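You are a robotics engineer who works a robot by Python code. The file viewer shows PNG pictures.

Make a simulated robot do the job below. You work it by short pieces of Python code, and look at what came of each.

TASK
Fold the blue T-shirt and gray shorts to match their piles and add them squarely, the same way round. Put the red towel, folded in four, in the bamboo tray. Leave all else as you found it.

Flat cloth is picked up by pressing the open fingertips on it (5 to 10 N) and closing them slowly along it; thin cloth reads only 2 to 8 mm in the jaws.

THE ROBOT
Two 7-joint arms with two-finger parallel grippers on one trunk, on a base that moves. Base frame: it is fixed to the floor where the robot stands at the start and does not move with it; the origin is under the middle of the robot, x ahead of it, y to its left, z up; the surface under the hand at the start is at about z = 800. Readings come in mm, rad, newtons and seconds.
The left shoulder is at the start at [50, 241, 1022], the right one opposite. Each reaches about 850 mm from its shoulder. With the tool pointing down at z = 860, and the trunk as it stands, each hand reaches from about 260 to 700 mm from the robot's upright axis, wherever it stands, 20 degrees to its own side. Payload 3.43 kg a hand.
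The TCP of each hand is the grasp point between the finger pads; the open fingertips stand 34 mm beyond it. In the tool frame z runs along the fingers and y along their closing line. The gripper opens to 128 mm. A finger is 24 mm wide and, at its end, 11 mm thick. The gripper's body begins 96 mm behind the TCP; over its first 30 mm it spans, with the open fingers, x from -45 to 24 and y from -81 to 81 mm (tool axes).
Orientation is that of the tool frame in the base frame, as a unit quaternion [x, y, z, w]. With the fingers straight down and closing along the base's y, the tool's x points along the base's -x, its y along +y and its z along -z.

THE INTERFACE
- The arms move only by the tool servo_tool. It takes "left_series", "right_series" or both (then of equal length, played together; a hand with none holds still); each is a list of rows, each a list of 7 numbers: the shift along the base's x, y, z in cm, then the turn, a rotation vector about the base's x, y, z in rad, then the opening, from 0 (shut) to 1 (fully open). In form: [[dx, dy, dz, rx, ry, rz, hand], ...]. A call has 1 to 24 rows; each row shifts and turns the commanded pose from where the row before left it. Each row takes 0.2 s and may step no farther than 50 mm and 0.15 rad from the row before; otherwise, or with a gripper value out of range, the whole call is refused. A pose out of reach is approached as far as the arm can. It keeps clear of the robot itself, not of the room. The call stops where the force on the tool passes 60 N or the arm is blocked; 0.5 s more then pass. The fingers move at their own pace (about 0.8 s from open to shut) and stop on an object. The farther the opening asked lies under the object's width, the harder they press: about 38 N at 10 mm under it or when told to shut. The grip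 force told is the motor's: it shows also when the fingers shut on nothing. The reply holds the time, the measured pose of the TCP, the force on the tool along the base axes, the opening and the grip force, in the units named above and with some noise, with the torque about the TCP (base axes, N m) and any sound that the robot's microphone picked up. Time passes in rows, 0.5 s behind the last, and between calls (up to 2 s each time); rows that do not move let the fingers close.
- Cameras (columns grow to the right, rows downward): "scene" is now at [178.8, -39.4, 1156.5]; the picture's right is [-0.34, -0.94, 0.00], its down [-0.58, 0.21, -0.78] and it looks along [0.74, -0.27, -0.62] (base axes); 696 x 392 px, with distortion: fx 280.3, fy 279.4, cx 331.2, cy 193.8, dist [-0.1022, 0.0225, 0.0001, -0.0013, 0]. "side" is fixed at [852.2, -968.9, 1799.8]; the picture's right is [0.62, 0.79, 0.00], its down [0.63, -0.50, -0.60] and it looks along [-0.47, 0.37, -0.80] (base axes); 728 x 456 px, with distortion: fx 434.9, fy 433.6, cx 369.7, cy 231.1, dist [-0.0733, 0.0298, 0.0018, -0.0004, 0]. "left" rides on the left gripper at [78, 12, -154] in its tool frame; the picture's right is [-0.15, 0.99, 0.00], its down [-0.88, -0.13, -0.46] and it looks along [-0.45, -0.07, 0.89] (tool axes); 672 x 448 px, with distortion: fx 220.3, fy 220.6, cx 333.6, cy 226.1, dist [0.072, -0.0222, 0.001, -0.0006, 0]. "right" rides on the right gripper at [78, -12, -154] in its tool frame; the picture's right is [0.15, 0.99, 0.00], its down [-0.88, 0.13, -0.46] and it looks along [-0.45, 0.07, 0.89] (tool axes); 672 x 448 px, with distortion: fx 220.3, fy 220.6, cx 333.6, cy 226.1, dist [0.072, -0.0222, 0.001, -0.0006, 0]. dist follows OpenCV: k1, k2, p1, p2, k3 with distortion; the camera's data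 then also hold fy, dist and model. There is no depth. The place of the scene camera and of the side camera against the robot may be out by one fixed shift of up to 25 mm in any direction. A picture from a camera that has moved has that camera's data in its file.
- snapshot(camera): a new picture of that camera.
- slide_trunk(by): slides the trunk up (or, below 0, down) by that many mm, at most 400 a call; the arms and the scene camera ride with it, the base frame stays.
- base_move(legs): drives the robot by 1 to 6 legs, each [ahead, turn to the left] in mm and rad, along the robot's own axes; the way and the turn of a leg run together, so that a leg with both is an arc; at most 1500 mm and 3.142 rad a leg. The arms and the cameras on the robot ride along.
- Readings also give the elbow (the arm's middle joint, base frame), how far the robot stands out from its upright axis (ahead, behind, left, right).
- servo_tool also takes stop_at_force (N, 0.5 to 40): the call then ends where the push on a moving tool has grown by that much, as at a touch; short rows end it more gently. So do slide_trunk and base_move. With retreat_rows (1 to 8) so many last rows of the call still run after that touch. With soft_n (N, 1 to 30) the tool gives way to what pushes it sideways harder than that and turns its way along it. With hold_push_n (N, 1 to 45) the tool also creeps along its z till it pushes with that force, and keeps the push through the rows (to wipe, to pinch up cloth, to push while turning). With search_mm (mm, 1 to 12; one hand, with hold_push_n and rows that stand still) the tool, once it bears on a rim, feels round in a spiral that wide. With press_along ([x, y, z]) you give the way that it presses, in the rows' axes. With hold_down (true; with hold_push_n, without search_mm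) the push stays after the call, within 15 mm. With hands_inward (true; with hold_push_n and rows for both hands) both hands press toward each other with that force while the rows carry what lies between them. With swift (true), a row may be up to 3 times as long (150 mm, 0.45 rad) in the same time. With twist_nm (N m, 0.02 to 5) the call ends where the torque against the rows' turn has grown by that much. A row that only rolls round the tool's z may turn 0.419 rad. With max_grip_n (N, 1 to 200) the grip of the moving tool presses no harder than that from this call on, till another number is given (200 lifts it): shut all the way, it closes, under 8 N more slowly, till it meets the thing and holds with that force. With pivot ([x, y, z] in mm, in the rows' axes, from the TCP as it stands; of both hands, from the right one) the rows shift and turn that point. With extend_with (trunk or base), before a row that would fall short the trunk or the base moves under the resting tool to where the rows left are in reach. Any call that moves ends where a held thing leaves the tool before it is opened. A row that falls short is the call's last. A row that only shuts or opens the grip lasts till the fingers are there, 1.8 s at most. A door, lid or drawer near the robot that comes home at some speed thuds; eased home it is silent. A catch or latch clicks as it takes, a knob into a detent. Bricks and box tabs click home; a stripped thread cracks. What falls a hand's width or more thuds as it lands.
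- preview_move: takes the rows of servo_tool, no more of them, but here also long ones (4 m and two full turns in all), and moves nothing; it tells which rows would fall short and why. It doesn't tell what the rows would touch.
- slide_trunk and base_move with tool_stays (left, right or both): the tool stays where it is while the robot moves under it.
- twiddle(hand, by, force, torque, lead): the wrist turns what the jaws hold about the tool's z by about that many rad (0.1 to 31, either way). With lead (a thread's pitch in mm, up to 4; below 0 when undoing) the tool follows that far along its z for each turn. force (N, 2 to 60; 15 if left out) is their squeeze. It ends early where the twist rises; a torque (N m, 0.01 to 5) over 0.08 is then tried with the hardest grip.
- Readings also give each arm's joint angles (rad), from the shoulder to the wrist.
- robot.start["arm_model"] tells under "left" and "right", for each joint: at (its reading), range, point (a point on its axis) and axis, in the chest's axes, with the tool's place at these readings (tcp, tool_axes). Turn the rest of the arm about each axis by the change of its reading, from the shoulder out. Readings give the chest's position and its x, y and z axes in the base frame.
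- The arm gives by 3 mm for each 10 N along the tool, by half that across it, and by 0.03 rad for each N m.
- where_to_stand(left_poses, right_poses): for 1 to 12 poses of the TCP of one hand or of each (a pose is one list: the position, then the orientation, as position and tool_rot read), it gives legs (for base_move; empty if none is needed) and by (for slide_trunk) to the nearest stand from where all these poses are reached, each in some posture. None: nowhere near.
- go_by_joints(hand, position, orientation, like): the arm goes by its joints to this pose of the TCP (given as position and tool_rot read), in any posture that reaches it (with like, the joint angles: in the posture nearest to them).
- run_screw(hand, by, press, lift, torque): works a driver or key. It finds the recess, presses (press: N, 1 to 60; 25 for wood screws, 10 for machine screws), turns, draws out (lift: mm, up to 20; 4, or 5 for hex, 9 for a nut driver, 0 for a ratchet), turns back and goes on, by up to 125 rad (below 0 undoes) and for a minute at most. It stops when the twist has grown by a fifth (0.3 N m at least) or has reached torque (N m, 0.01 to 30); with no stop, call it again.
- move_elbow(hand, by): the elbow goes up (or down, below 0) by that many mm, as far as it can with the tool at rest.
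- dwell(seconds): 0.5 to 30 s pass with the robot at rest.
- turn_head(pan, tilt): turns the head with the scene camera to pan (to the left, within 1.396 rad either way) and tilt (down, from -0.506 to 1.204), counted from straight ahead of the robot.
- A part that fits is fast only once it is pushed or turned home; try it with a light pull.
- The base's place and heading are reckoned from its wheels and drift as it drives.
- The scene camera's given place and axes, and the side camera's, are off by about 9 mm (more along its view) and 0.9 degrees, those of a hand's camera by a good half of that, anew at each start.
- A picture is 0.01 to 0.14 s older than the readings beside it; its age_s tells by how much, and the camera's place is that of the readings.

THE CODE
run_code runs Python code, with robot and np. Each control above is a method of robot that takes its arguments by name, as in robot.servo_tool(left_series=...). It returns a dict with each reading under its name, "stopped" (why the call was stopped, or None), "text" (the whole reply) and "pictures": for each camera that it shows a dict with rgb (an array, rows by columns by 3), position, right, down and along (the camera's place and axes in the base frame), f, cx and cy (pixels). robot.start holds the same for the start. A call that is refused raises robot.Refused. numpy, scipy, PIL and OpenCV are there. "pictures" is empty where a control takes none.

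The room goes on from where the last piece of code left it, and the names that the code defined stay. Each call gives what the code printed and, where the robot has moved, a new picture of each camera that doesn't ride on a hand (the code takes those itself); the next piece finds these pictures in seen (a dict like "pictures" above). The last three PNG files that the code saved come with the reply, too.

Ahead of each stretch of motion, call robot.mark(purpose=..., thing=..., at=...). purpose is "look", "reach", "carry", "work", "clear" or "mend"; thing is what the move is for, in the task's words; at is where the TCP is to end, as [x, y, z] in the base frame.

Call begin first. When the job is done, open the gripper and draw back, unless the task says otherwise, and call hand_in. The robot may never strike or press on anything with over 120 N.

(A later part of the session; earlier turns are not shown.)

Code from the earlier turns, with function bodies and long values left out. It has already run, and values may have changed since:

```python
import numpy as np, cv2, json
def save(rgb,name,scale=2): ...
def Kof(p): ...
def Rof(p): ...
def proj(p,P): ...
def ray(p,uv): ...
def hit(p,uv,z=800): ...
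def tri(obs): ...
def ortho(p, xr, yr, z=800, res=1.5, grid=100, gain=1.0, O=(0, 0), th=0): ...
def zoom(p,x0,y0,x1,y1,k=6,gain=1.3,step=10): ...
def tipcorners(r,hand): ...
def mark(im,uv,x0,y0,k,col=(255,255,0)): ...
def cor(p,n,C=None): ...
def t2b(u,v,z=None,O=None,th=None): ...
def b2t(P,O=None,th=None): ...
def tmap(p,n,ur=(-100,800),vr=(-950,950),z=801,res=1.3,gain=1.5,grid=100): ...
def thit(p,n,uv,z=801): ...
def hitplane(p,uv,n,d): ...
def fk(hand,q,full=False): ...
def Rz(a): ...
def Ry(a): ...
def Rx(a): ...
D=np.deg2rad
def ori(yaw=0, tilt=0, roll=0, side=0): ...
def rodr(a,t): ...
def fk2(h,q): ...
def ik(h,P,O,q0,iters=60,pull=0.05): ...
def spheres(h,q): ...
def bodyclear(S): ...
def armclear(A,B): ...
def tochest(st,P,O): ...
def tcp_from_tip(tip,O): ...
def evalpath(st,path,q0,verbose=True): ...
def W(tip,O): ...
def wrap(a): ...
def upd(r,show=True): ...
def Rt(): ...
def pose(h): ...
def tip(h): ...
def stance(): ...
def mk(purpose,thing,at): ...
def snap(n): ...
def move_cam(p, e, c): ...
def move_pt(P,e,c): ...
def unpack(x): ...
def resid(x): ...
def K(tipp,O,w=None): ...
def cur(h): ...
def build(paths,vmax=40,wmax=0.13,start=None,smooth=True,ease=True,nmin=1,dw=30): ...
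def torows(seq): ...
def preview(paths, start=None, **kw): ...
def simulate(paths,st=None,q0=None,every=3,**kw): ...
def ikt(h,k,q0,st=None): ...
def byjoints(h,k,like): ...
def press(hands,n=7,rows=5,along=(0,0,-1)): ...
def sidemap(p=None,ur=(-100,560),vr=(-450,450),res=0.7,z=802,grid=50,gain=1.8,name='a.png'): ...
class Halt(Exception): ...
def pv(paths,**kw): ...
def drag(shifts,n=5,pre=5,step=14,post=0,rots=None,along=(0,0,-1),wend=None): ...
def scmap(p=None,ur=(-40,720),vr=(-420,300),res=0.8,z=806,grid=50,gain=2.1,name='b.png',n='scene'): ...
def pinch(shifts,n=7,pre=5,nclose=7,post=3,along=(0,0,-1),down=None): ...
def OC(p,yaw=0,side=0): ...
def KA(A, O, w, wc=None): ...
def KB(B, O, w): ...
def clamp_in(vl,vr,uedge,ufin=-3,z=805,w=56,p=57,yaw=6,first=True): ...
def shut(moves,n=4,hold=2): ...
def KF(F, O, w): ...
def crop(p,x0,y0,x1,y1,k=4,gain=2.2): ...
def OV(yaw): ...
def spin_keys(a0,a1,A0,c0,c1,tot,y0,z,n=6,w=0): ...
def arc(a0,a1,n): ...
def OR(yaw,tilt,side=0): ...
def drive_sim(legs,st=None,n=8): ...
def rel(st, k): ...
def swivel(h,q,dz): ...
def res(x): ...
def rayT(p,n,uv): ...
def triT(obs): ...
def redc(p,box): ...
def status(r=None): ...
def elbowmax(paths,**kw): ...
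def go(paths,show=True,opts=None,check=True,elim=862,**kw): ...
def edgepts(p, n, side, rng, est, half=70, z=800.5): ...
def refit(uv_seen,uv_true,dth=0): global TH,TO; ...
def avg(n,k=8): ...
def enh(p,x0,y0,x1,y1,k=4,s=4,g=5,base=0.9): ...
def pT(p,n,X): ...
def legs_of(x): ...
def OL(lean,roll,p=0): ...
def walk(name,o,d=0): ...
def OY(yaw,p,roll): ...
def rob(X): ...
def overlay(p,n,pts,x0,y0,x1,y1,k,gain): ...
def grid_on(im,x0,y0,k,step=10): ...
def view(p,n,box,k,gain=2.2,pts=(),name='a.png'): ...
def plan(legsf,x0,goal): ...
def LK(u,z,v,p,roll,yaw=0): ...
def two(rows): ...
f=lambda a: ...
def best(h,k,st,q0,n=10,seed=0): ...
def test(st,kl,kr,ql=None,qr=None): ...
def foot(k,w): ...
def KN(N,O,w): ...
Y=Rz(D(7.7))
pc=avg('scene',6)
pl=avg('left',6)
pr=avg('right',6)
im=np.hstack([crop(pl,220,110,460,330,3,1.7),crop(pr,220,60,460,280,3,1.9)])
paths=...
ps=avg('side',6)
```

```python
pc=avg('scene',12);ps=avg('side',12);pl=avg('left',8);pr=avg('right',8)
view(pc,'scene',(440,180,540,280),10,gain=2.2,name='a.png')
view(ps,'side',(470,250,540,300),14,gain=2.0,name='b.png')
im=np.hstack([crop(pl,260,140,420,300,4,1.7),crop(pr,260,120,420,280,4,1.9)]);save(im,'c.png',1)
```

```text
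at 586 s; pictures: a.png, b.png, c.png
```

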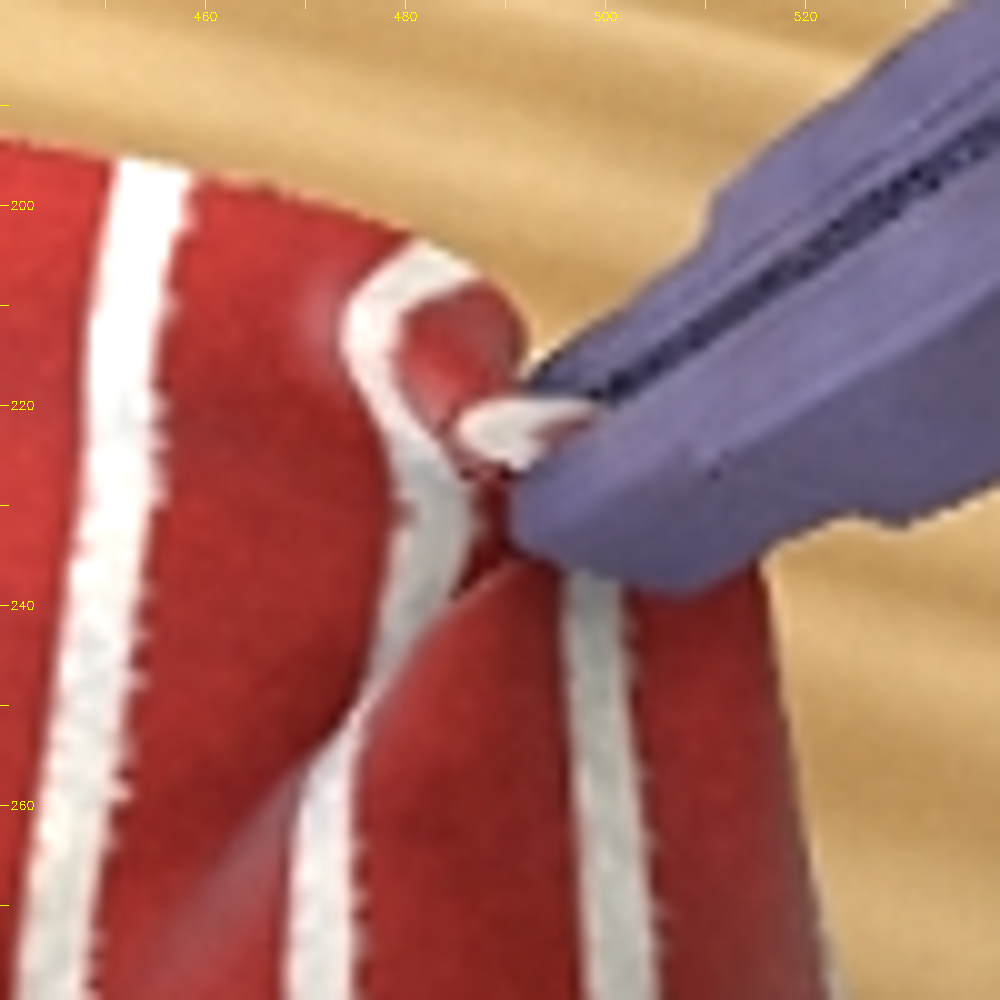

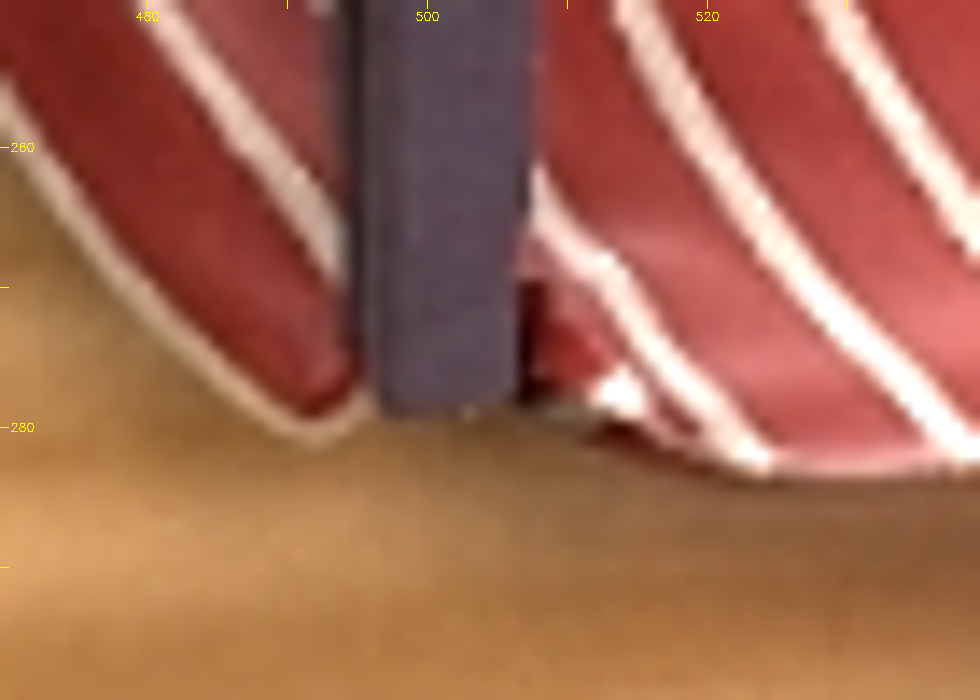

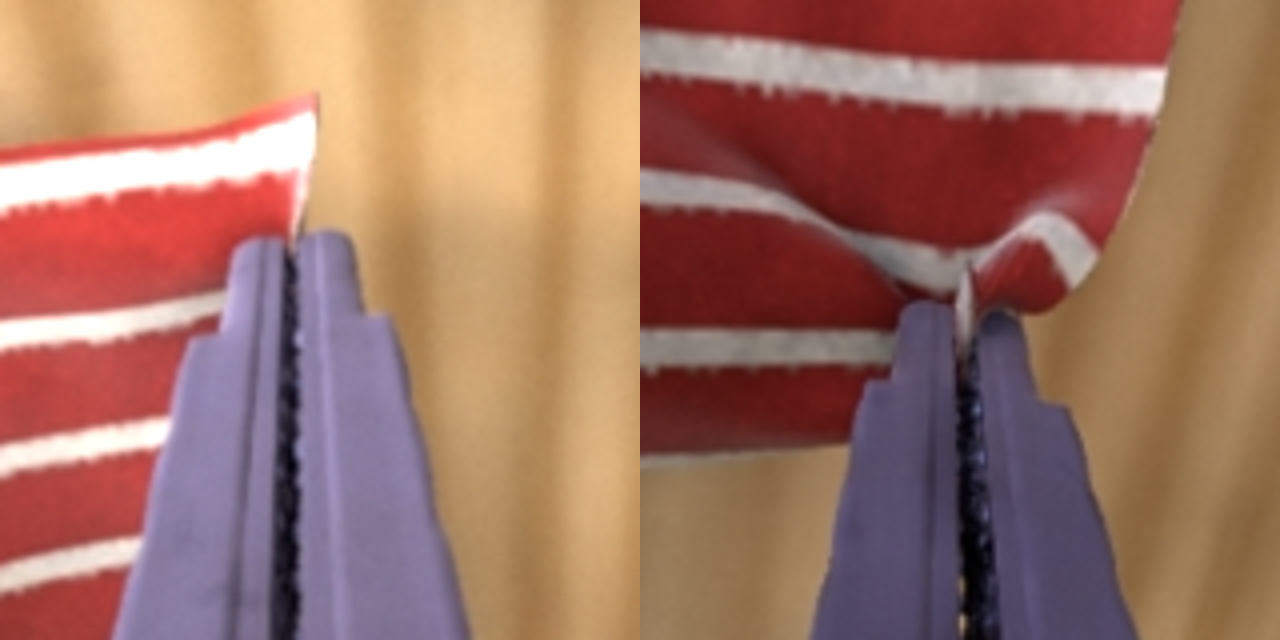

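```python
paths={'left':[K((400,442,862),OL(2,0,25),0),K((520,442,880),OL(2,0,30),0)],
       'right':[K((385,220,856),OL(5,0,25),0),K((505,220,874),OL(4,0,30),0)]}
mk('work','red towel',(500,330,910))
go(paths,vmax=35)
pc=avg('scene',6);ps=avg('side',8);sidemap(ps,ur=(-60,520),vr=(50,650),res=0.7,name='a.png')
```

```text
rows 9
l tip [519.5 441.7 880.2] z [ 0.5   0.03 -0.87] F [-1.2 -1.5  0.2] w 1.8 g 34.0 q [ 1.83 -0.08 -1.96  0.49  1.78 -1.16 -1.08] el [ 106.  543. 1090.]
r tip [504.1 219.7 873.5] z [ 0.5   0.07 -0.86] F [-0.6 -0.2 -0.1] w 3.1 g 38.1 q [ 1.74  0.4  -1.57  1.09 -1.79  1.28 -0.77] el [ 147.    2. 1066.]
stance [-223.1  311.5    5.2 1017.6] t 589.4 stopped None []
at 589 s; pictures: scene, side, a.png
```

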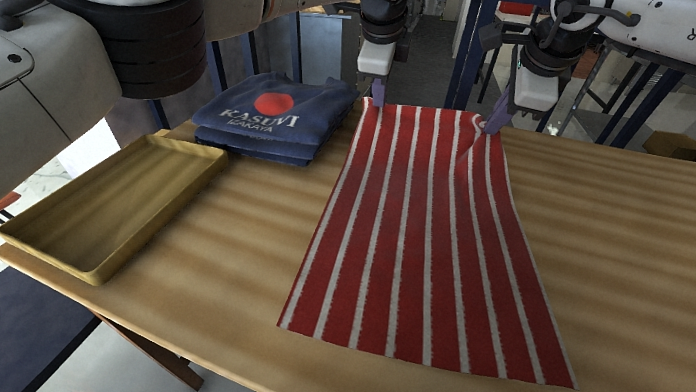

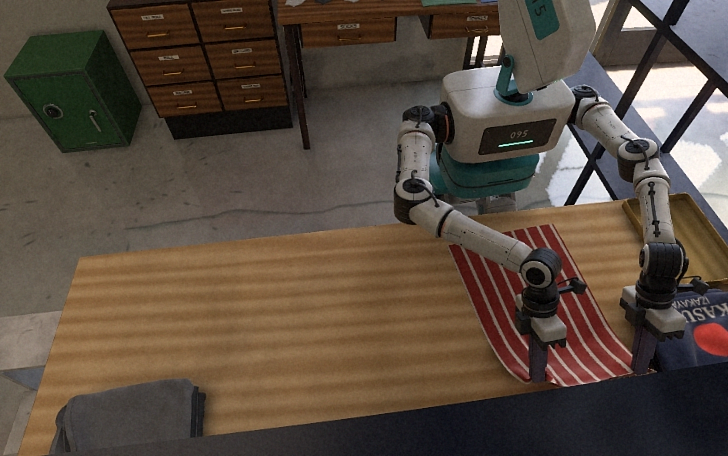

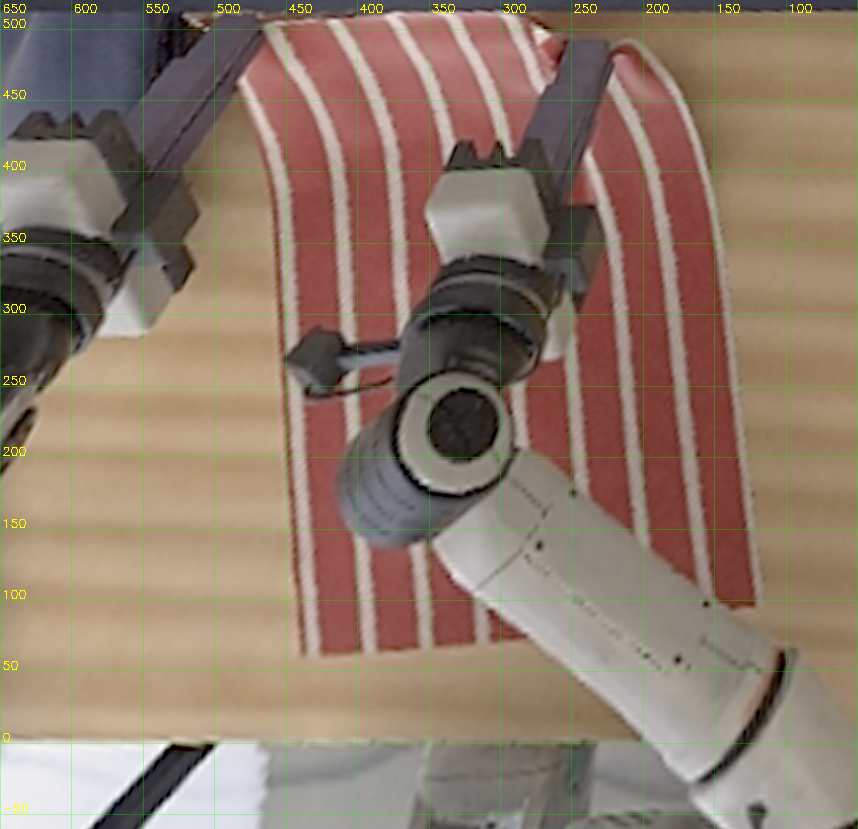

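```python
pc=avg('scene',10);ps=avg('side',12);pl=avg('left',8);pr=avg('right',8)
print('C near',edgepts(pc,'scene','near',(440,640),0,half=40).round(1).tolist())
print('S near',edgepts(ps,'side','near',(-300,100),0,half=40).round(1).tolist())
print('R far',edgepts(pr,'right','far',(100,450),700,half=50).round(1).tolist())
im=np.hstack([tmap(pc,'scene',(0,560),(80,520),z=802,res=0.7,gain=2.0,grid=50),tmap(pr,'right',(0,560),(80,520),z=802,res=0.7,gain=1.8,grid=50)]);save(im,'a.png',1)
view(ps,'side',(440,215,570,275),9,gain=1.8,name='b.png')
view(pc,'scene',(260,300,600,392),4,gain=2.0,name='c.png')
```

```text
C near [[-8.6, 530.9], [-9.7, 549.1], [-9.7, 567.3], [-10.3, 585.5], [-10.0, 603.6], [-9.7, 621.8], [-15.4, 640.0]]
S near [[0.9, -300.0], [0.0, -263.6], [-1.1, -227.3], [-1.1, -190.9], [-0.9, -154.5], [0.3, -118.2], [0.0, -81.8], [0.0, -45.5], [-0.6, -9.1], [8.9, 27.3], [1.7, 63.6]]
R far [[706.1, 100.0], [705.4, 131.8], [705.4, 163.6], [705.0, 195.5], [704.3, 227.3], [703.9, 259.1], [703.6, 290.9], [703.6, 322.7], [703.9, 354.5], [704.3, 386.4], [703.9, 418.2]]
at 589 s; pictures: a.png, b.png, c.png
```

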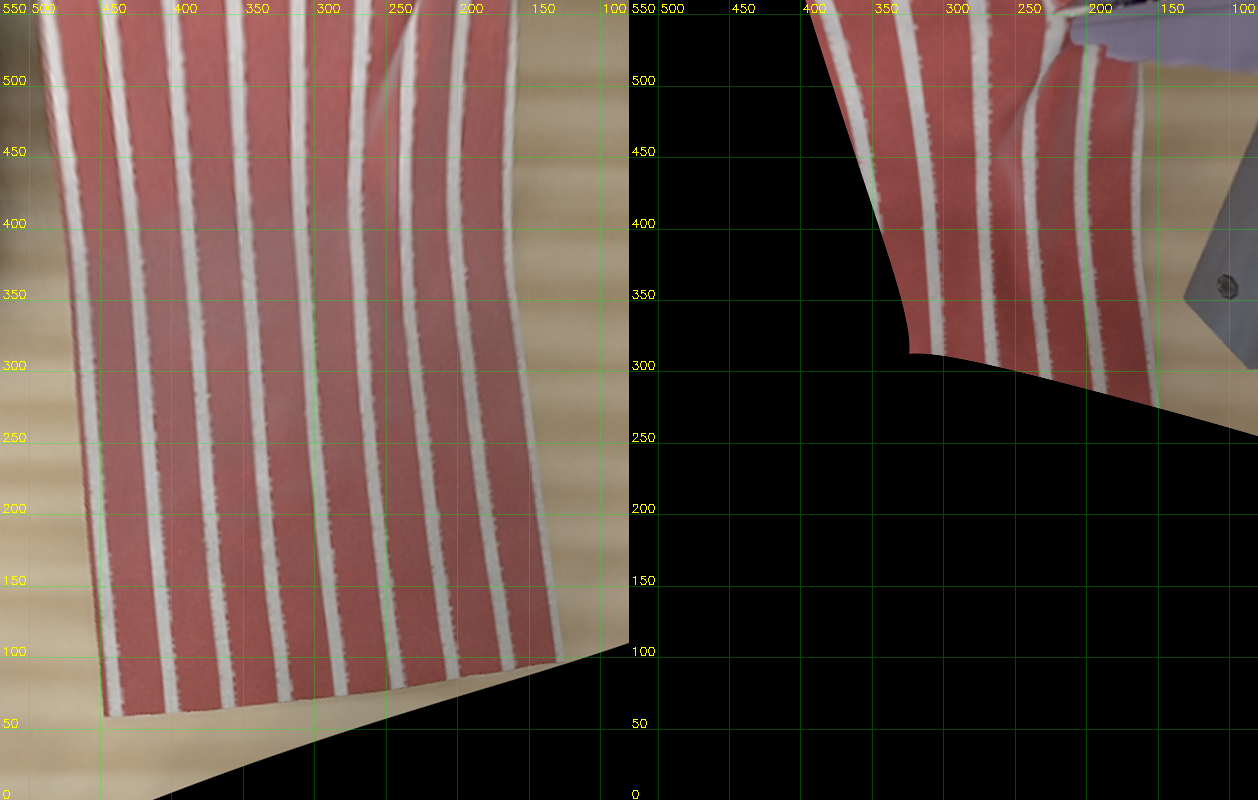

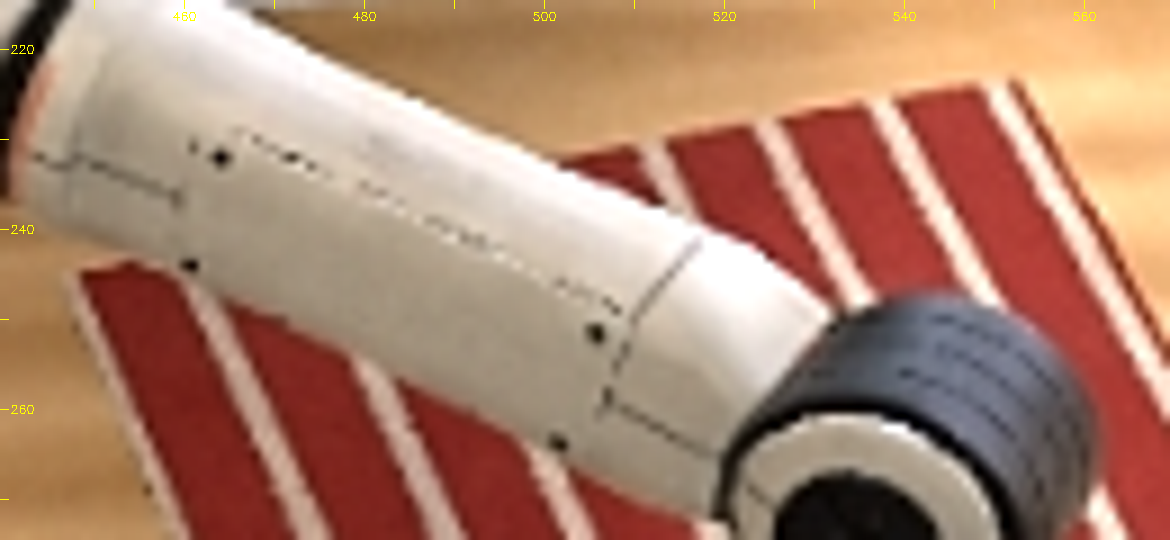

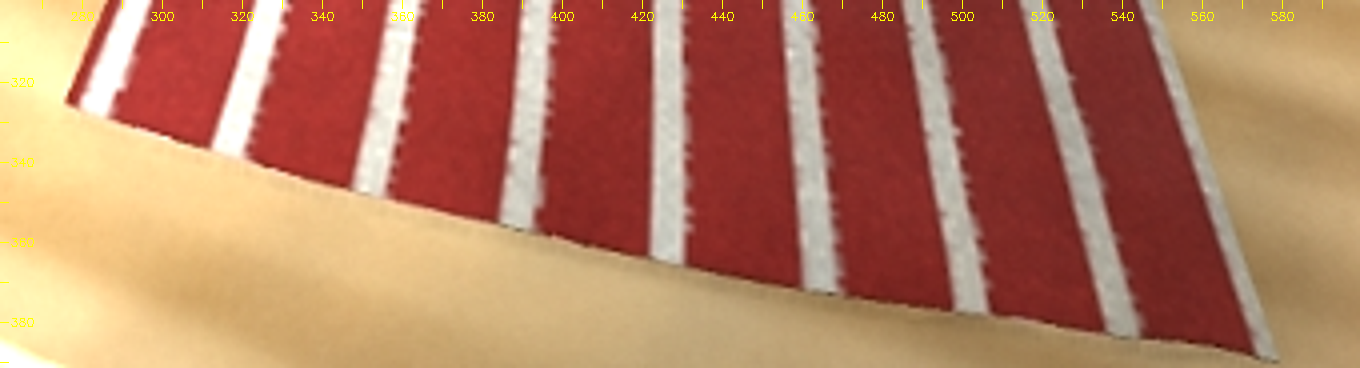

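```python
ax=np.array([np.cos(D(5.5)),np.sin(D(5.5))]);lt=np.array([-ax[1],ax[0]])
keys=[(485,930,27,-15,0),(420,972,22,-4,1),(330,982,17,12,2.5),(220,940,12,30,4),(135,875,10,45,5),(105,838,10,51,5.5)]
paths={'left':[],'right':[]}
for u,z,p_,du,yaw in keys:
    vL=404+(u-90)/430*38;dv=np.sqrt(221**2-du**2)
    paths['left'].append(K((u,vL,z),Rz(D(yaw))@OL(2,0,p_),0));paths['right'].append(K((u+du,vL-dv,z-4),Rz(D(yaw))@OL(3,0,p_+4),0))
simulate(paths,every=3,vmax=32);pv(paths,vmax=32)
```

```text
0 l e=0/0.00 q=[ 1.8 -0.1 -1.9  0.5  1.7 -1.2 -1.1] el=[ 107.  544. 1088.] body=82 | r e=0/0.00 q=[ 1.7  0.4 -1.6  1.1 -1.8  1.3 -0.8] el=[ 147.    3. 1067.] body=142 arms=80
3 l e=0/0.00 q=[ 1.9  0.  -1.8  0.7  1.7 -1.4 -1. ] el=[  96.  569. 1124.] body=88 | r e=0/0.00 q=[ 1.9  0.5 -1.6  1.3 -1.7  1.4 -0.7] el=[ 133.  -17. 1102.] body=147 arms=76
6 l e=0/0.00 q=[ 2.   0.2 -1.7  1.   1.7 -1.6 -0.8] el=[  78.  612. 1155.] body=103 | r e=0/0.00 q=[ 2.   0.5 -1.5  1.4 -1.6  1.6 -0.6] el=[ 114.  -41. 1130.] body=153 arms=76
9 l e=0/0.00 q=[ 2.1  0.3 -1.6  1.4  1.8 -1.7 -0.5] el=[  58.  652. 1169.] body=119 | r e=0/0.00 q=[ 2.1  0.6 -1.6  1.7 -1.4  1.6 -0.5] el=[  92.  -74. 1140.] body=165 arms=76
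12 l e=0/0.00 q=[ 2.1  0.4 -1.6  1.7  1.9 -1.6 -0.2] el=[  47.  681. 1167.] body=132 | r e=0/0.00 q=[ 2.1  0.8 -1.6  1.9 -1.4  1.6 -0.4] el=[  75. -104. 1132.] body=175 arms=76
15 l e=0/0.00 q=[ 2.1  0.4 -1.6  2.1  1.9 -1.5  0. ] el=[  47.  692. 1157.] body=87 | r e=0/0.00 q=[ 2.   0.8 -1.6  2.2 -1.4  1.5 -0.2] el=[  66. -124. 1114.] body=136 arms=75
17 l e=0/0.00 q=[ 2.   0.4 -1.7  2.2  1.8 -1.5  0.2] el=[  54.  689. 1147.] body=75 | r e=0/0.00 q=[ 2.   0.9 -1.7  2.3 -1.5  1.5 -0.1] el=[  67. -129. 1100.] body=114 arms=74
17 every row is in reach
at 589 s; pictures: scene, side
```

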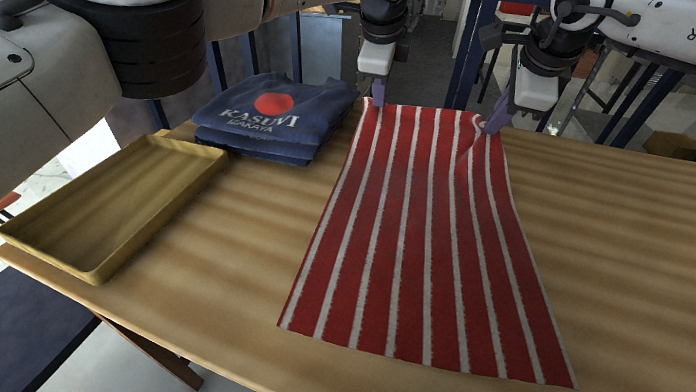

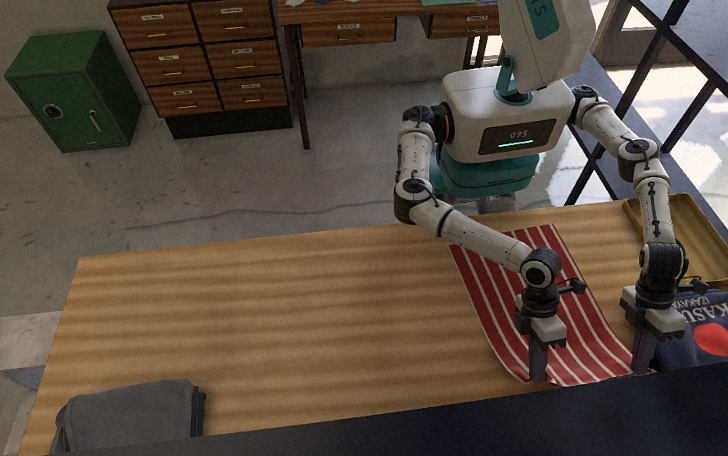

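```python
mk('work','red towel',(110,300,845))
go(paths,vmax=32)
pc=avg('scene',8);ps=avg('side',10);pl=avg('left',8);pr=avg('right',8)
sidemap(ps,ur=(0,420),vr=(50,550),res=0.5,name='a.png')
im=np.hstack([crop(pl,220,90,480,310,3,1.7),crop(pr,220,60,480,280,3,1.9)]);save(im,'b.png',1)
view(pc,'scene',(250,180,620,392),3,gain=2.0,name='c.png')
```

```text
rows 17
l tip [104.2 405.4 837.7] z [ 0.17  0.05 -0.98] F [-0.1 -0.6  1.9] w 1.8 g 34.1 q [ 2.3   0.36 -1.92  2.19  1.94 -1.22  0.1 ] el [  21.  670. 1210.]
r tip [156.2 190.1 833.7] z [ 0.24  0.07 -0.97] F [0.1 0.8 0.4] w 3.1 g 37.9 q [ 1.81  0.88 -1.51  2.35 -1.53  1.56 -0.1 ] el [  77. -129. 1071.]
stance [-223.1  311.5    5.2 1018.5] t 593.5 stopped None []
at 593 s; pictures: scene, side, a.png, b.png, c.png
```

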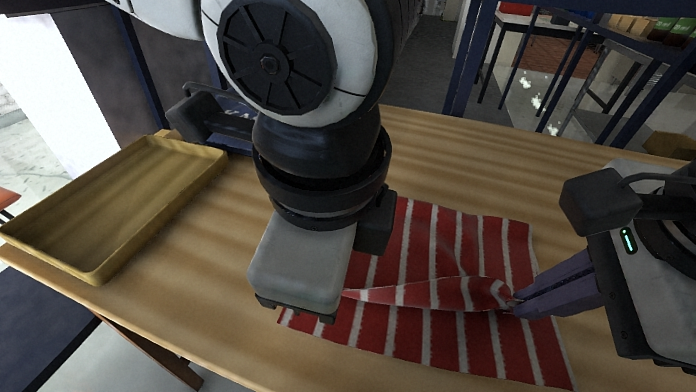

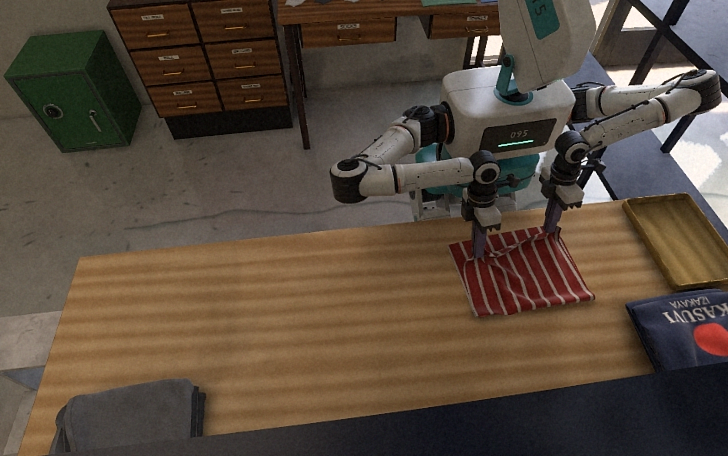

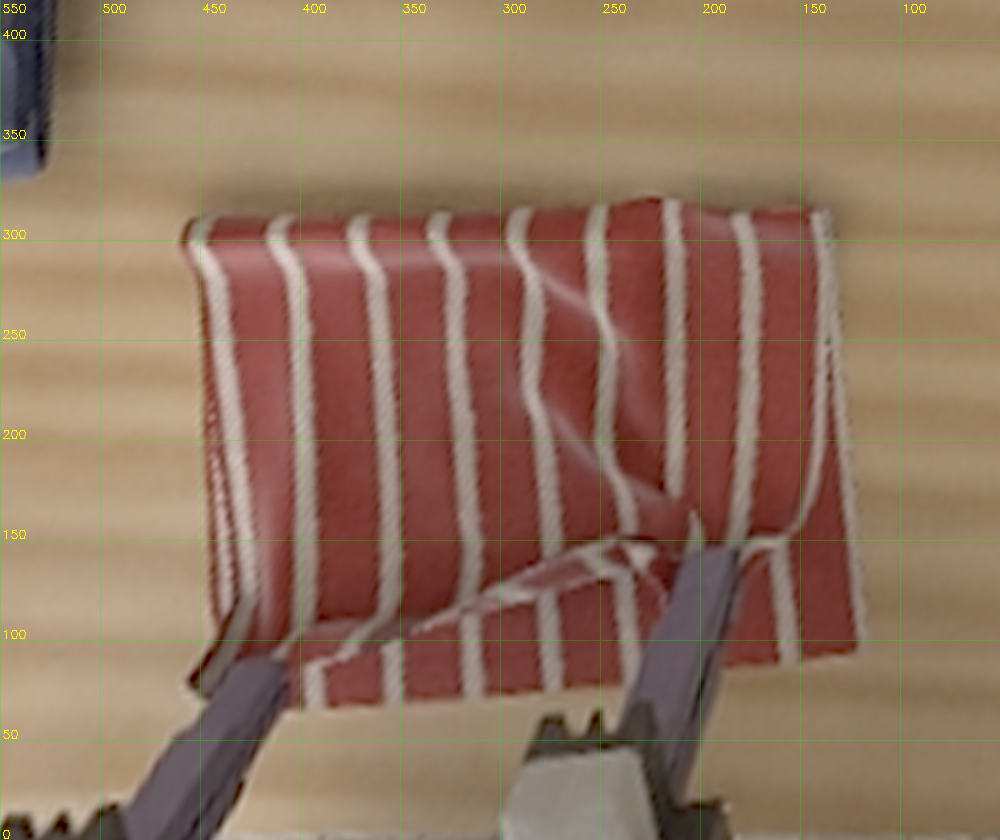

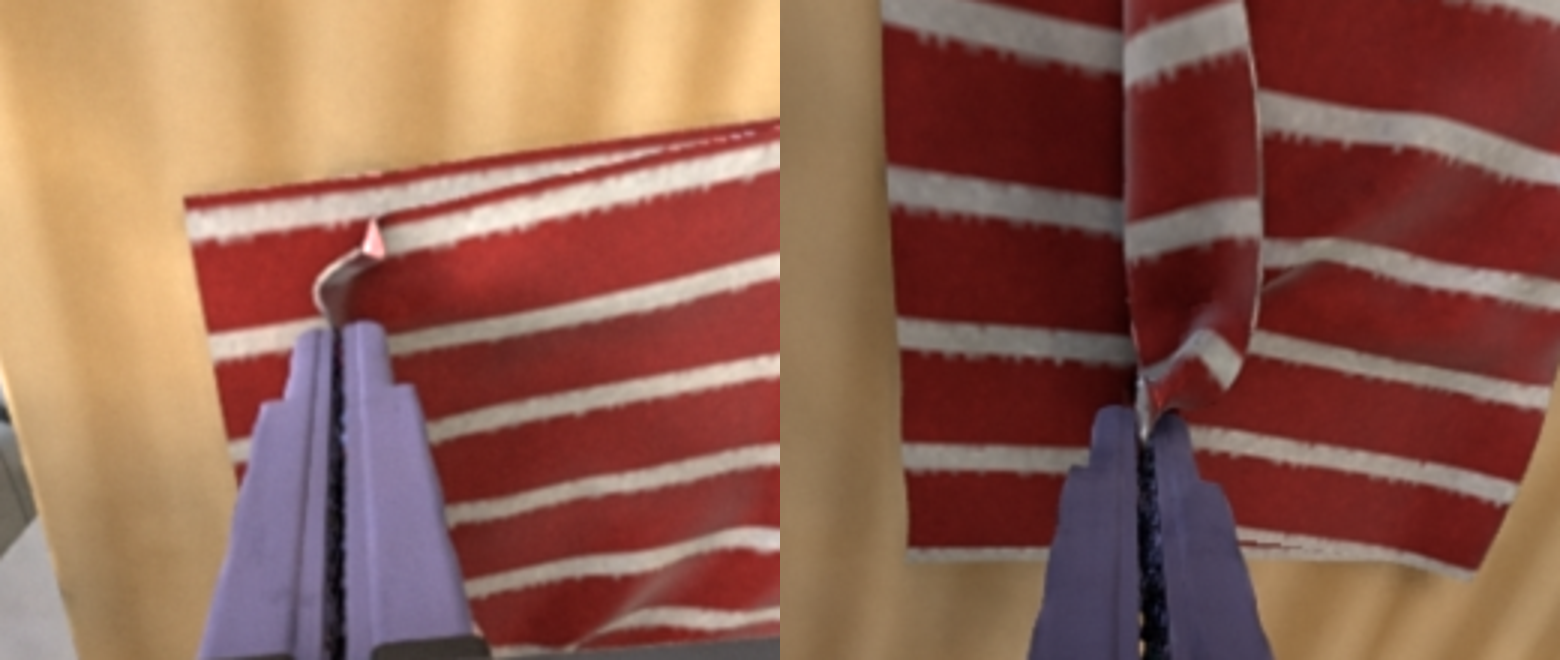

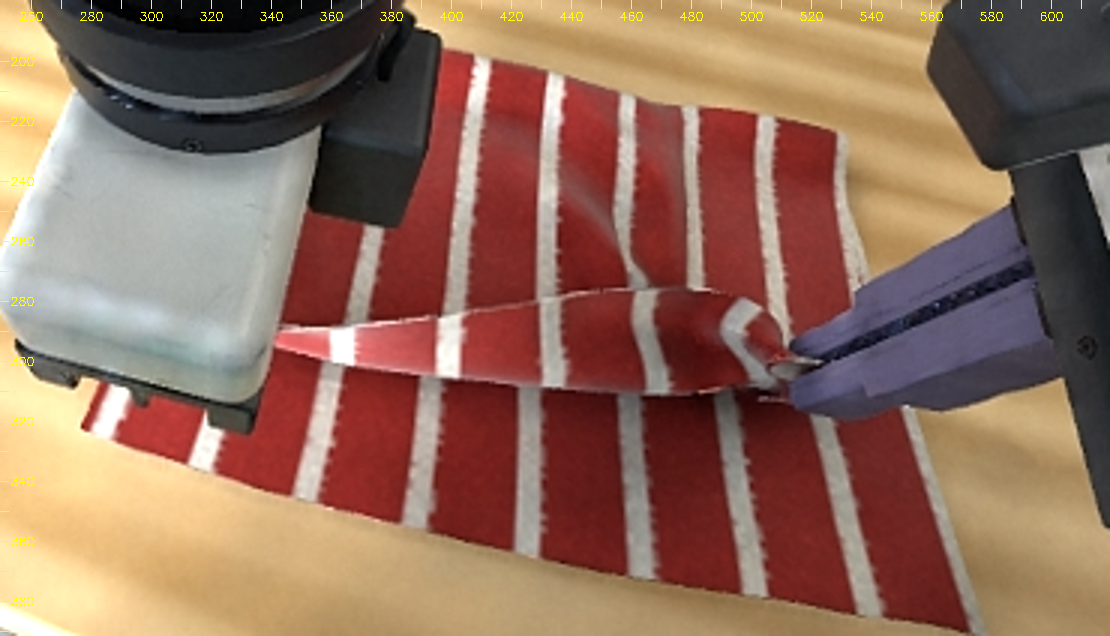

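```python
def KFp(F,O,w): return K(np.array(F,float)-O[:,1]*w/2,O,w)
Y=Rz(D(5.5))
paths={'right':[KFp((139,188,813),Y@OL(0,0,8),0),KFp((135,187,811.5),Y@OL(-3,0,1),30),KFp((110,182,809),Y@OL(-7,0,-3),34),KFp((78,174,809),Y@OL(-10,0,-4),36),KFp((66,168,828),Y@OL(-12,0,-3),38)]}
simulate(paths,every=2,vmax=16,dw=16);pv(paths,vmax=16,dw=16)
```

```text
0 l e=0/0.00 q=[ 2.3  0.4 -1.9  2.2  1.9 -1.2  0.1] el=[  22.  668. 1210.] body=74 | r e=0/0.00 q=[ 1.8  0.9 -1.5  2.3 -1.5  1.6 -0.1] el=[  76. -129. 1074.] body=114 arms=72
2 l e=0/0.00 q=[ 2.3  0.4 -1.9  2.2  1.9 -1.2  0.1] el=[  22.  668. 1210.] body=74 | r e=0/0.00 q=[ 1.8  0.8 -1.6  2.3 -1.5  1.6 -0.1] el=[  85. -117. 1074.] body=110 arms=61
4 l e=0/0.00 q=[ 2.3  0.4 -1.9  2.2  1.9 -1.2  0.1] el=[  22.  668. 1210.] body=74 | r e=0/0.00 q=[ 1.8  0.8 -1.6  2.3 -1.4  1.6 -0.1] el=[  95. -102. 1083.] body=107 arms=51
6 l e=0/0.00 q=[ 2.3  0.4 -1.9  2.2  1.9 -1.2  0.1] el=[  22.  668. 1210.] body=74 | r e=0/0.00 q=[ 1.9  0.7 -1.7  2.3 -1.3  1.6 -0. ] el=[ 103.  -85. 1095.] body=85 arms=46
8 l e=0/0.00 q=[ 2.3  0.4 -1.9  2.2  1.9 -1.2  0.1] el=[  22.  668. 1210.] body=74 | r e=0/0.00 q=[ 1.9  0.7 -1.7  2.3 -1.2  1.6  0.1] el=[ 104.  -76. 1109.] body=56 arms=35
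10 l e=0/0.00 q=[ 2.3  0.4 -1.9  2.2  1.9 -1.2  0.1] el=[  22.  668. 1210.] body=74 | r e=0/0.00 q=[ 2.   0.6 -1.7  2.4 -1.1  1.6  0.1] el=[  98.  -72. 1130.] body=42 arms=34
10 every row is in reach
at 593 s; pictures: scene, side
```

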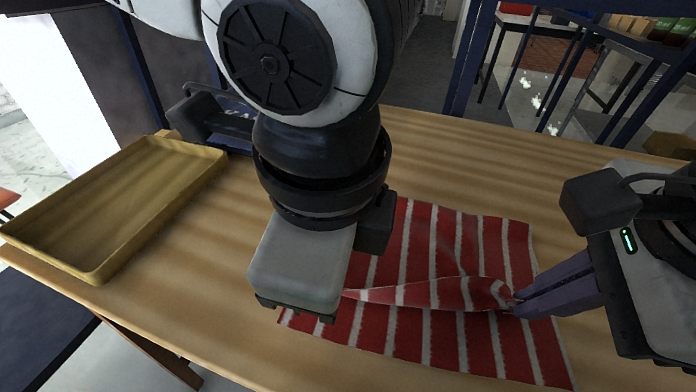

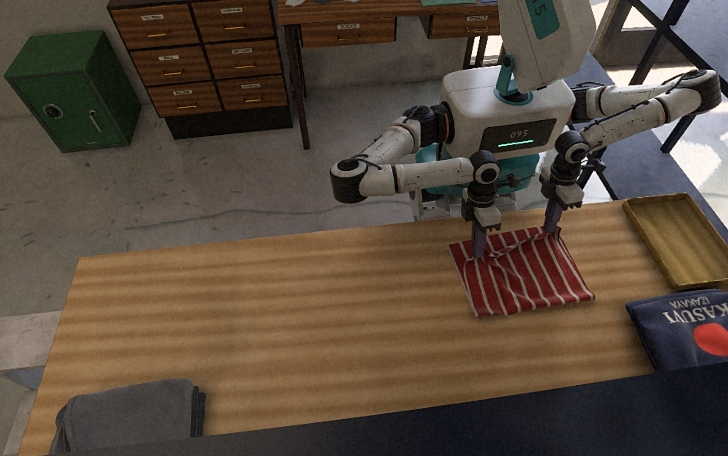

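```python
mk('work','red towel',(120,186,845))
go({'right':[KFp((140,189,814),Y@OL(0,0,8),0),KFp((137,188,812),Y@OL(-2,0,2),32)]},vmax=14,dw=16)
pc=avg('scene',8);ps=avg('side',10);pr=avg('right',8)
sidemap(ps,ur=(0,420),vr=(50,550),res=0.5,name='a.png')
view(pr,'right',(220,60,480,280),4,gain=1.9,name='b.png')
view(pc,'scene',(330,220,620,392),4,gain=2.0,name='c.png')
```

```text
rows 5
l tip [104.4 405.5 837.8] z [ 0.17  0.05 -0.98] F [-0.2 -0.6  1.7] w 1.8 g 34.2 q [ 2.3   0.36 -1.92  2.19  1.94 -1.22  0.1 ] el [  20.  669. 1211.]
r tip [121.1 186.7 811.9] z [ 0.04 -0.03 -1.  ] F [ 0.3 -0.8  1.1] w 32.2 g 0.1 q [ 1.77  0.78 -1.54  2.27 -1.39  1.64 -0.08] el [  97. -106. 1066.]
stance [-223.1  311.5    5.2 1018.6] t 594.8 stopped None []
at 595 s; pictures: scene, side, a.png, b.png, c.png
```

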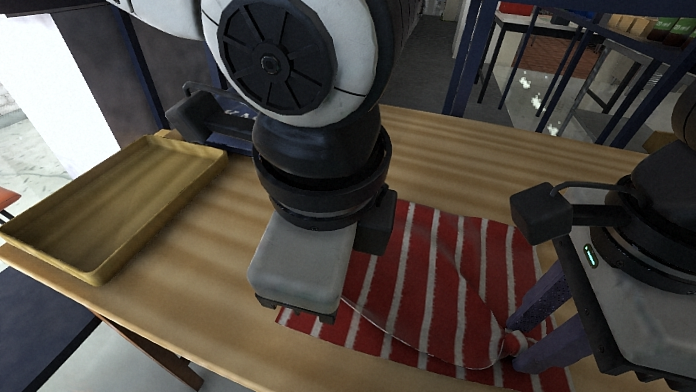

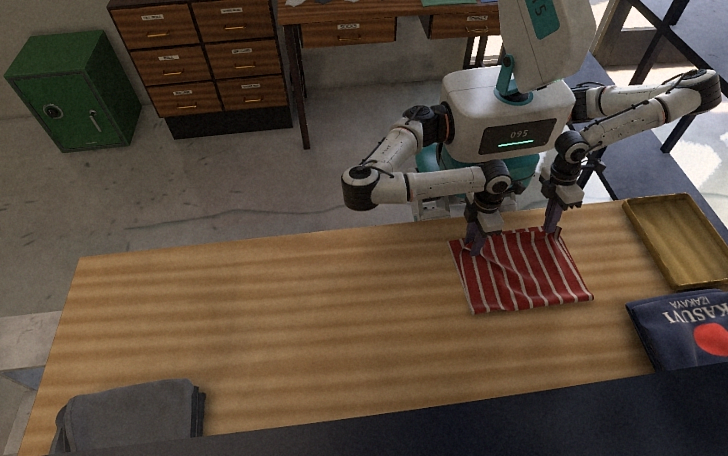

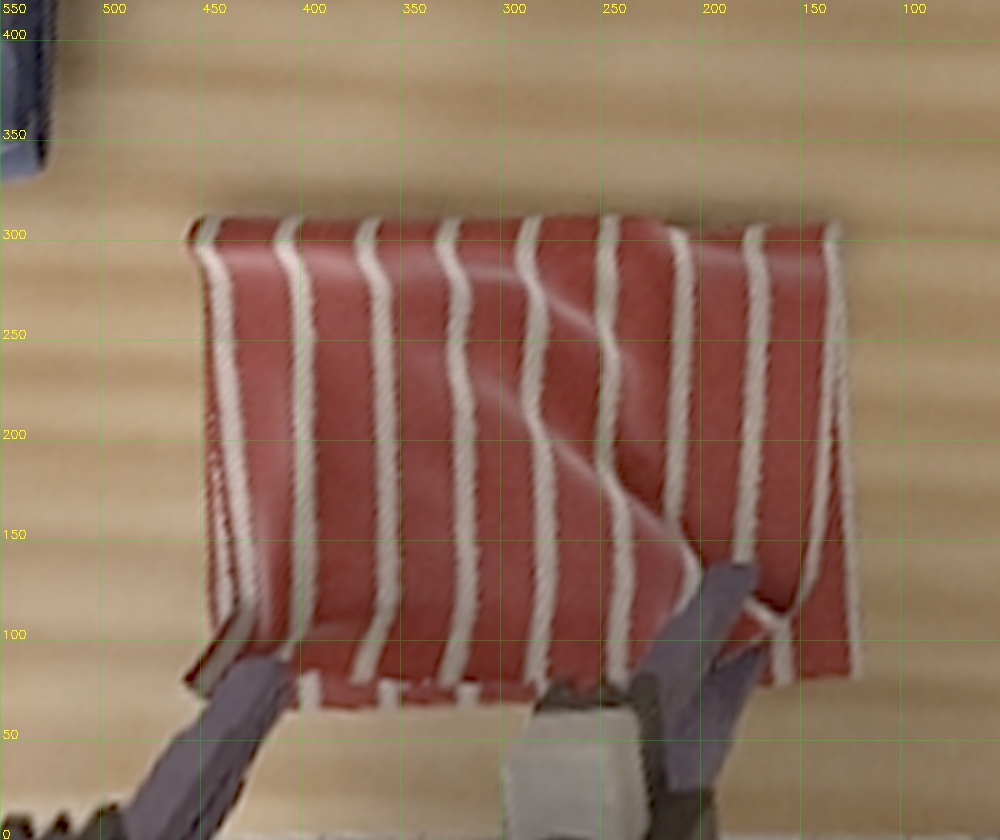

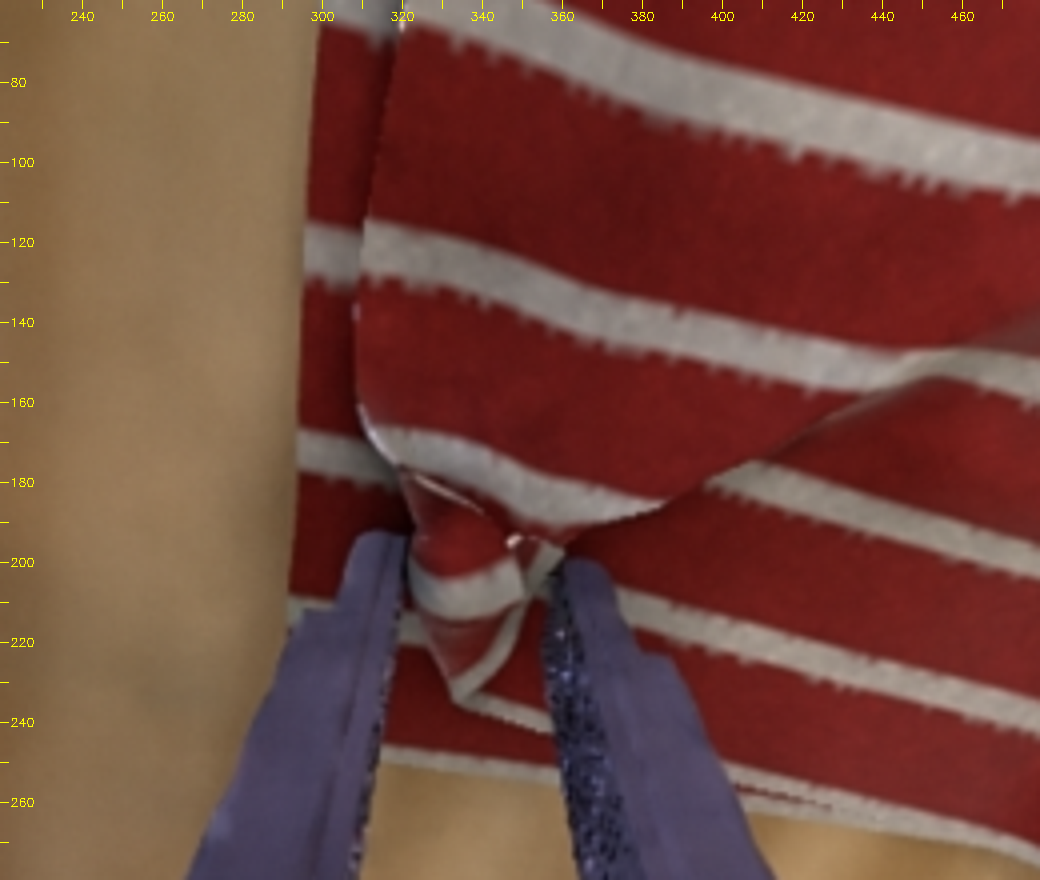

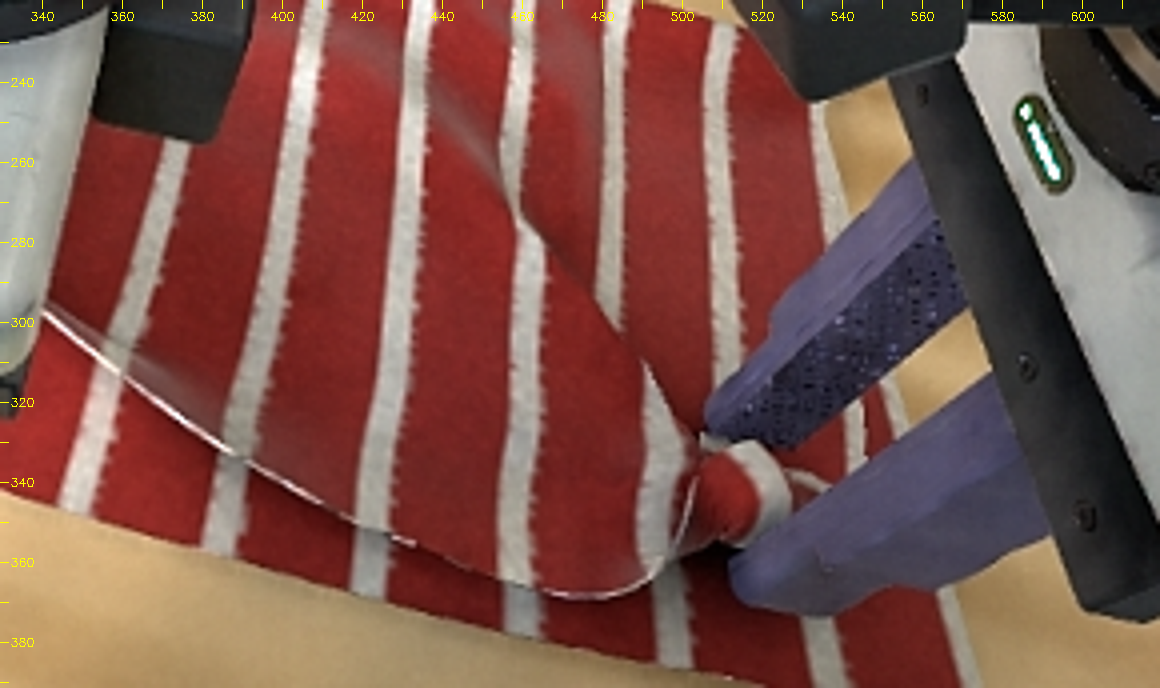

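```python
Y2=Rz(D(9))
paths={'right':[KFp((135,187,807.8),Y@OL(-2,0,-1),38),KFp((108,175,807.6),Y2@OL(-5,0,-4),48),KFp((84,164,808.5),Y2@OL(-8,0,-4),48),KFp((76,160,826),Y2@OL(-9,0,-2),42)]}
simulate(paths,every=3,vmax=16,dw=16);
mk('work','red towel',(56,160,860))
go(paths,vmax=16,dw=16)
pc=avg('scene',8);ps=avg('side',10);pr=avg('right',8)
sidemap(ps,ur=(0,420),vr=(50,550),res=0.5,name='a.png')
view(pr,'right',(240,40,540,300),4,gain=1.9,name='b.png')
view(pc,'scene',(330,220,620,392),4,gain=2.0,name='c.png')
```

```text
0 l e=0/0.00 q=[ 2.3  0.4 -1.9  2.2  1.9 -1.2  0.1] el=[  21.  668. 1211.] body=74 | r e=0/0.00 q=[ 1.8  0.8 -1.6  2.3 -1.4  1.6 -0.1] el=[  95. -106. 1071.] body=106 arms=54
3 l e=0/0.00 q=[ 2.3  0.4 -1.9  2.2  1.9 -1.2  0.1] el=[  21.  668. 1211.] body=74 | r e=0/0.00 q=[ 1.8  0.8 -1.6  2.3 -1.3  1.6 -0.1] el=[  94. -103. 1082.] body=89 arms=59
6 l e=0/0.00 q=[ 2.3  0.4 -1.9  2.2  1.9 -1.2  0.1] el=[  21.  668. 1211.] body=74 | r e=0/0.00 q=[ 2.   0.7 -1.7  2.4 -1.2  1.6 -0. ] el=[  90.  -99. 1107.] body=55 arms=53
7 l e=0/0.00 q=[ 2.3  0.4 -1.9  2.2  1.9 -1.2  0.1] el=[  21.  668. 1211.] body=74 | r e=0/0.00 q=[ 2.   0.7 -1.7  2.4 -1.2  1.6 -0. ] el=[  87.  -98. 1115.] body=52 arms=53
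rows 7
l tip [104.3 405.5 837.8] z [ 0.17  0.05 -0.98] F [-0.8 -0.6  1.3] w 1.8 g 33.6 q [ 2.3   0.36 -1.92  2.19  1.94 -1.22  0.1 ] el [  20.  669. 1210.]
r tip [ 55.2 156.2 826.8] z [-0.01 -0.16 -0.99] F [-0.7  0.5 -1. ] w 42.0 g 0.1 q [ 1.86  0.75 -1.52  2.42 -1.21  1.73  0.04] el [  98.  -98. 1086.]
stance [-223.1  311.5    5.2 1017.4] t 596.8 stopped None []
at 597 s; pictures: scene, side, a.png, b.png, c.png
```

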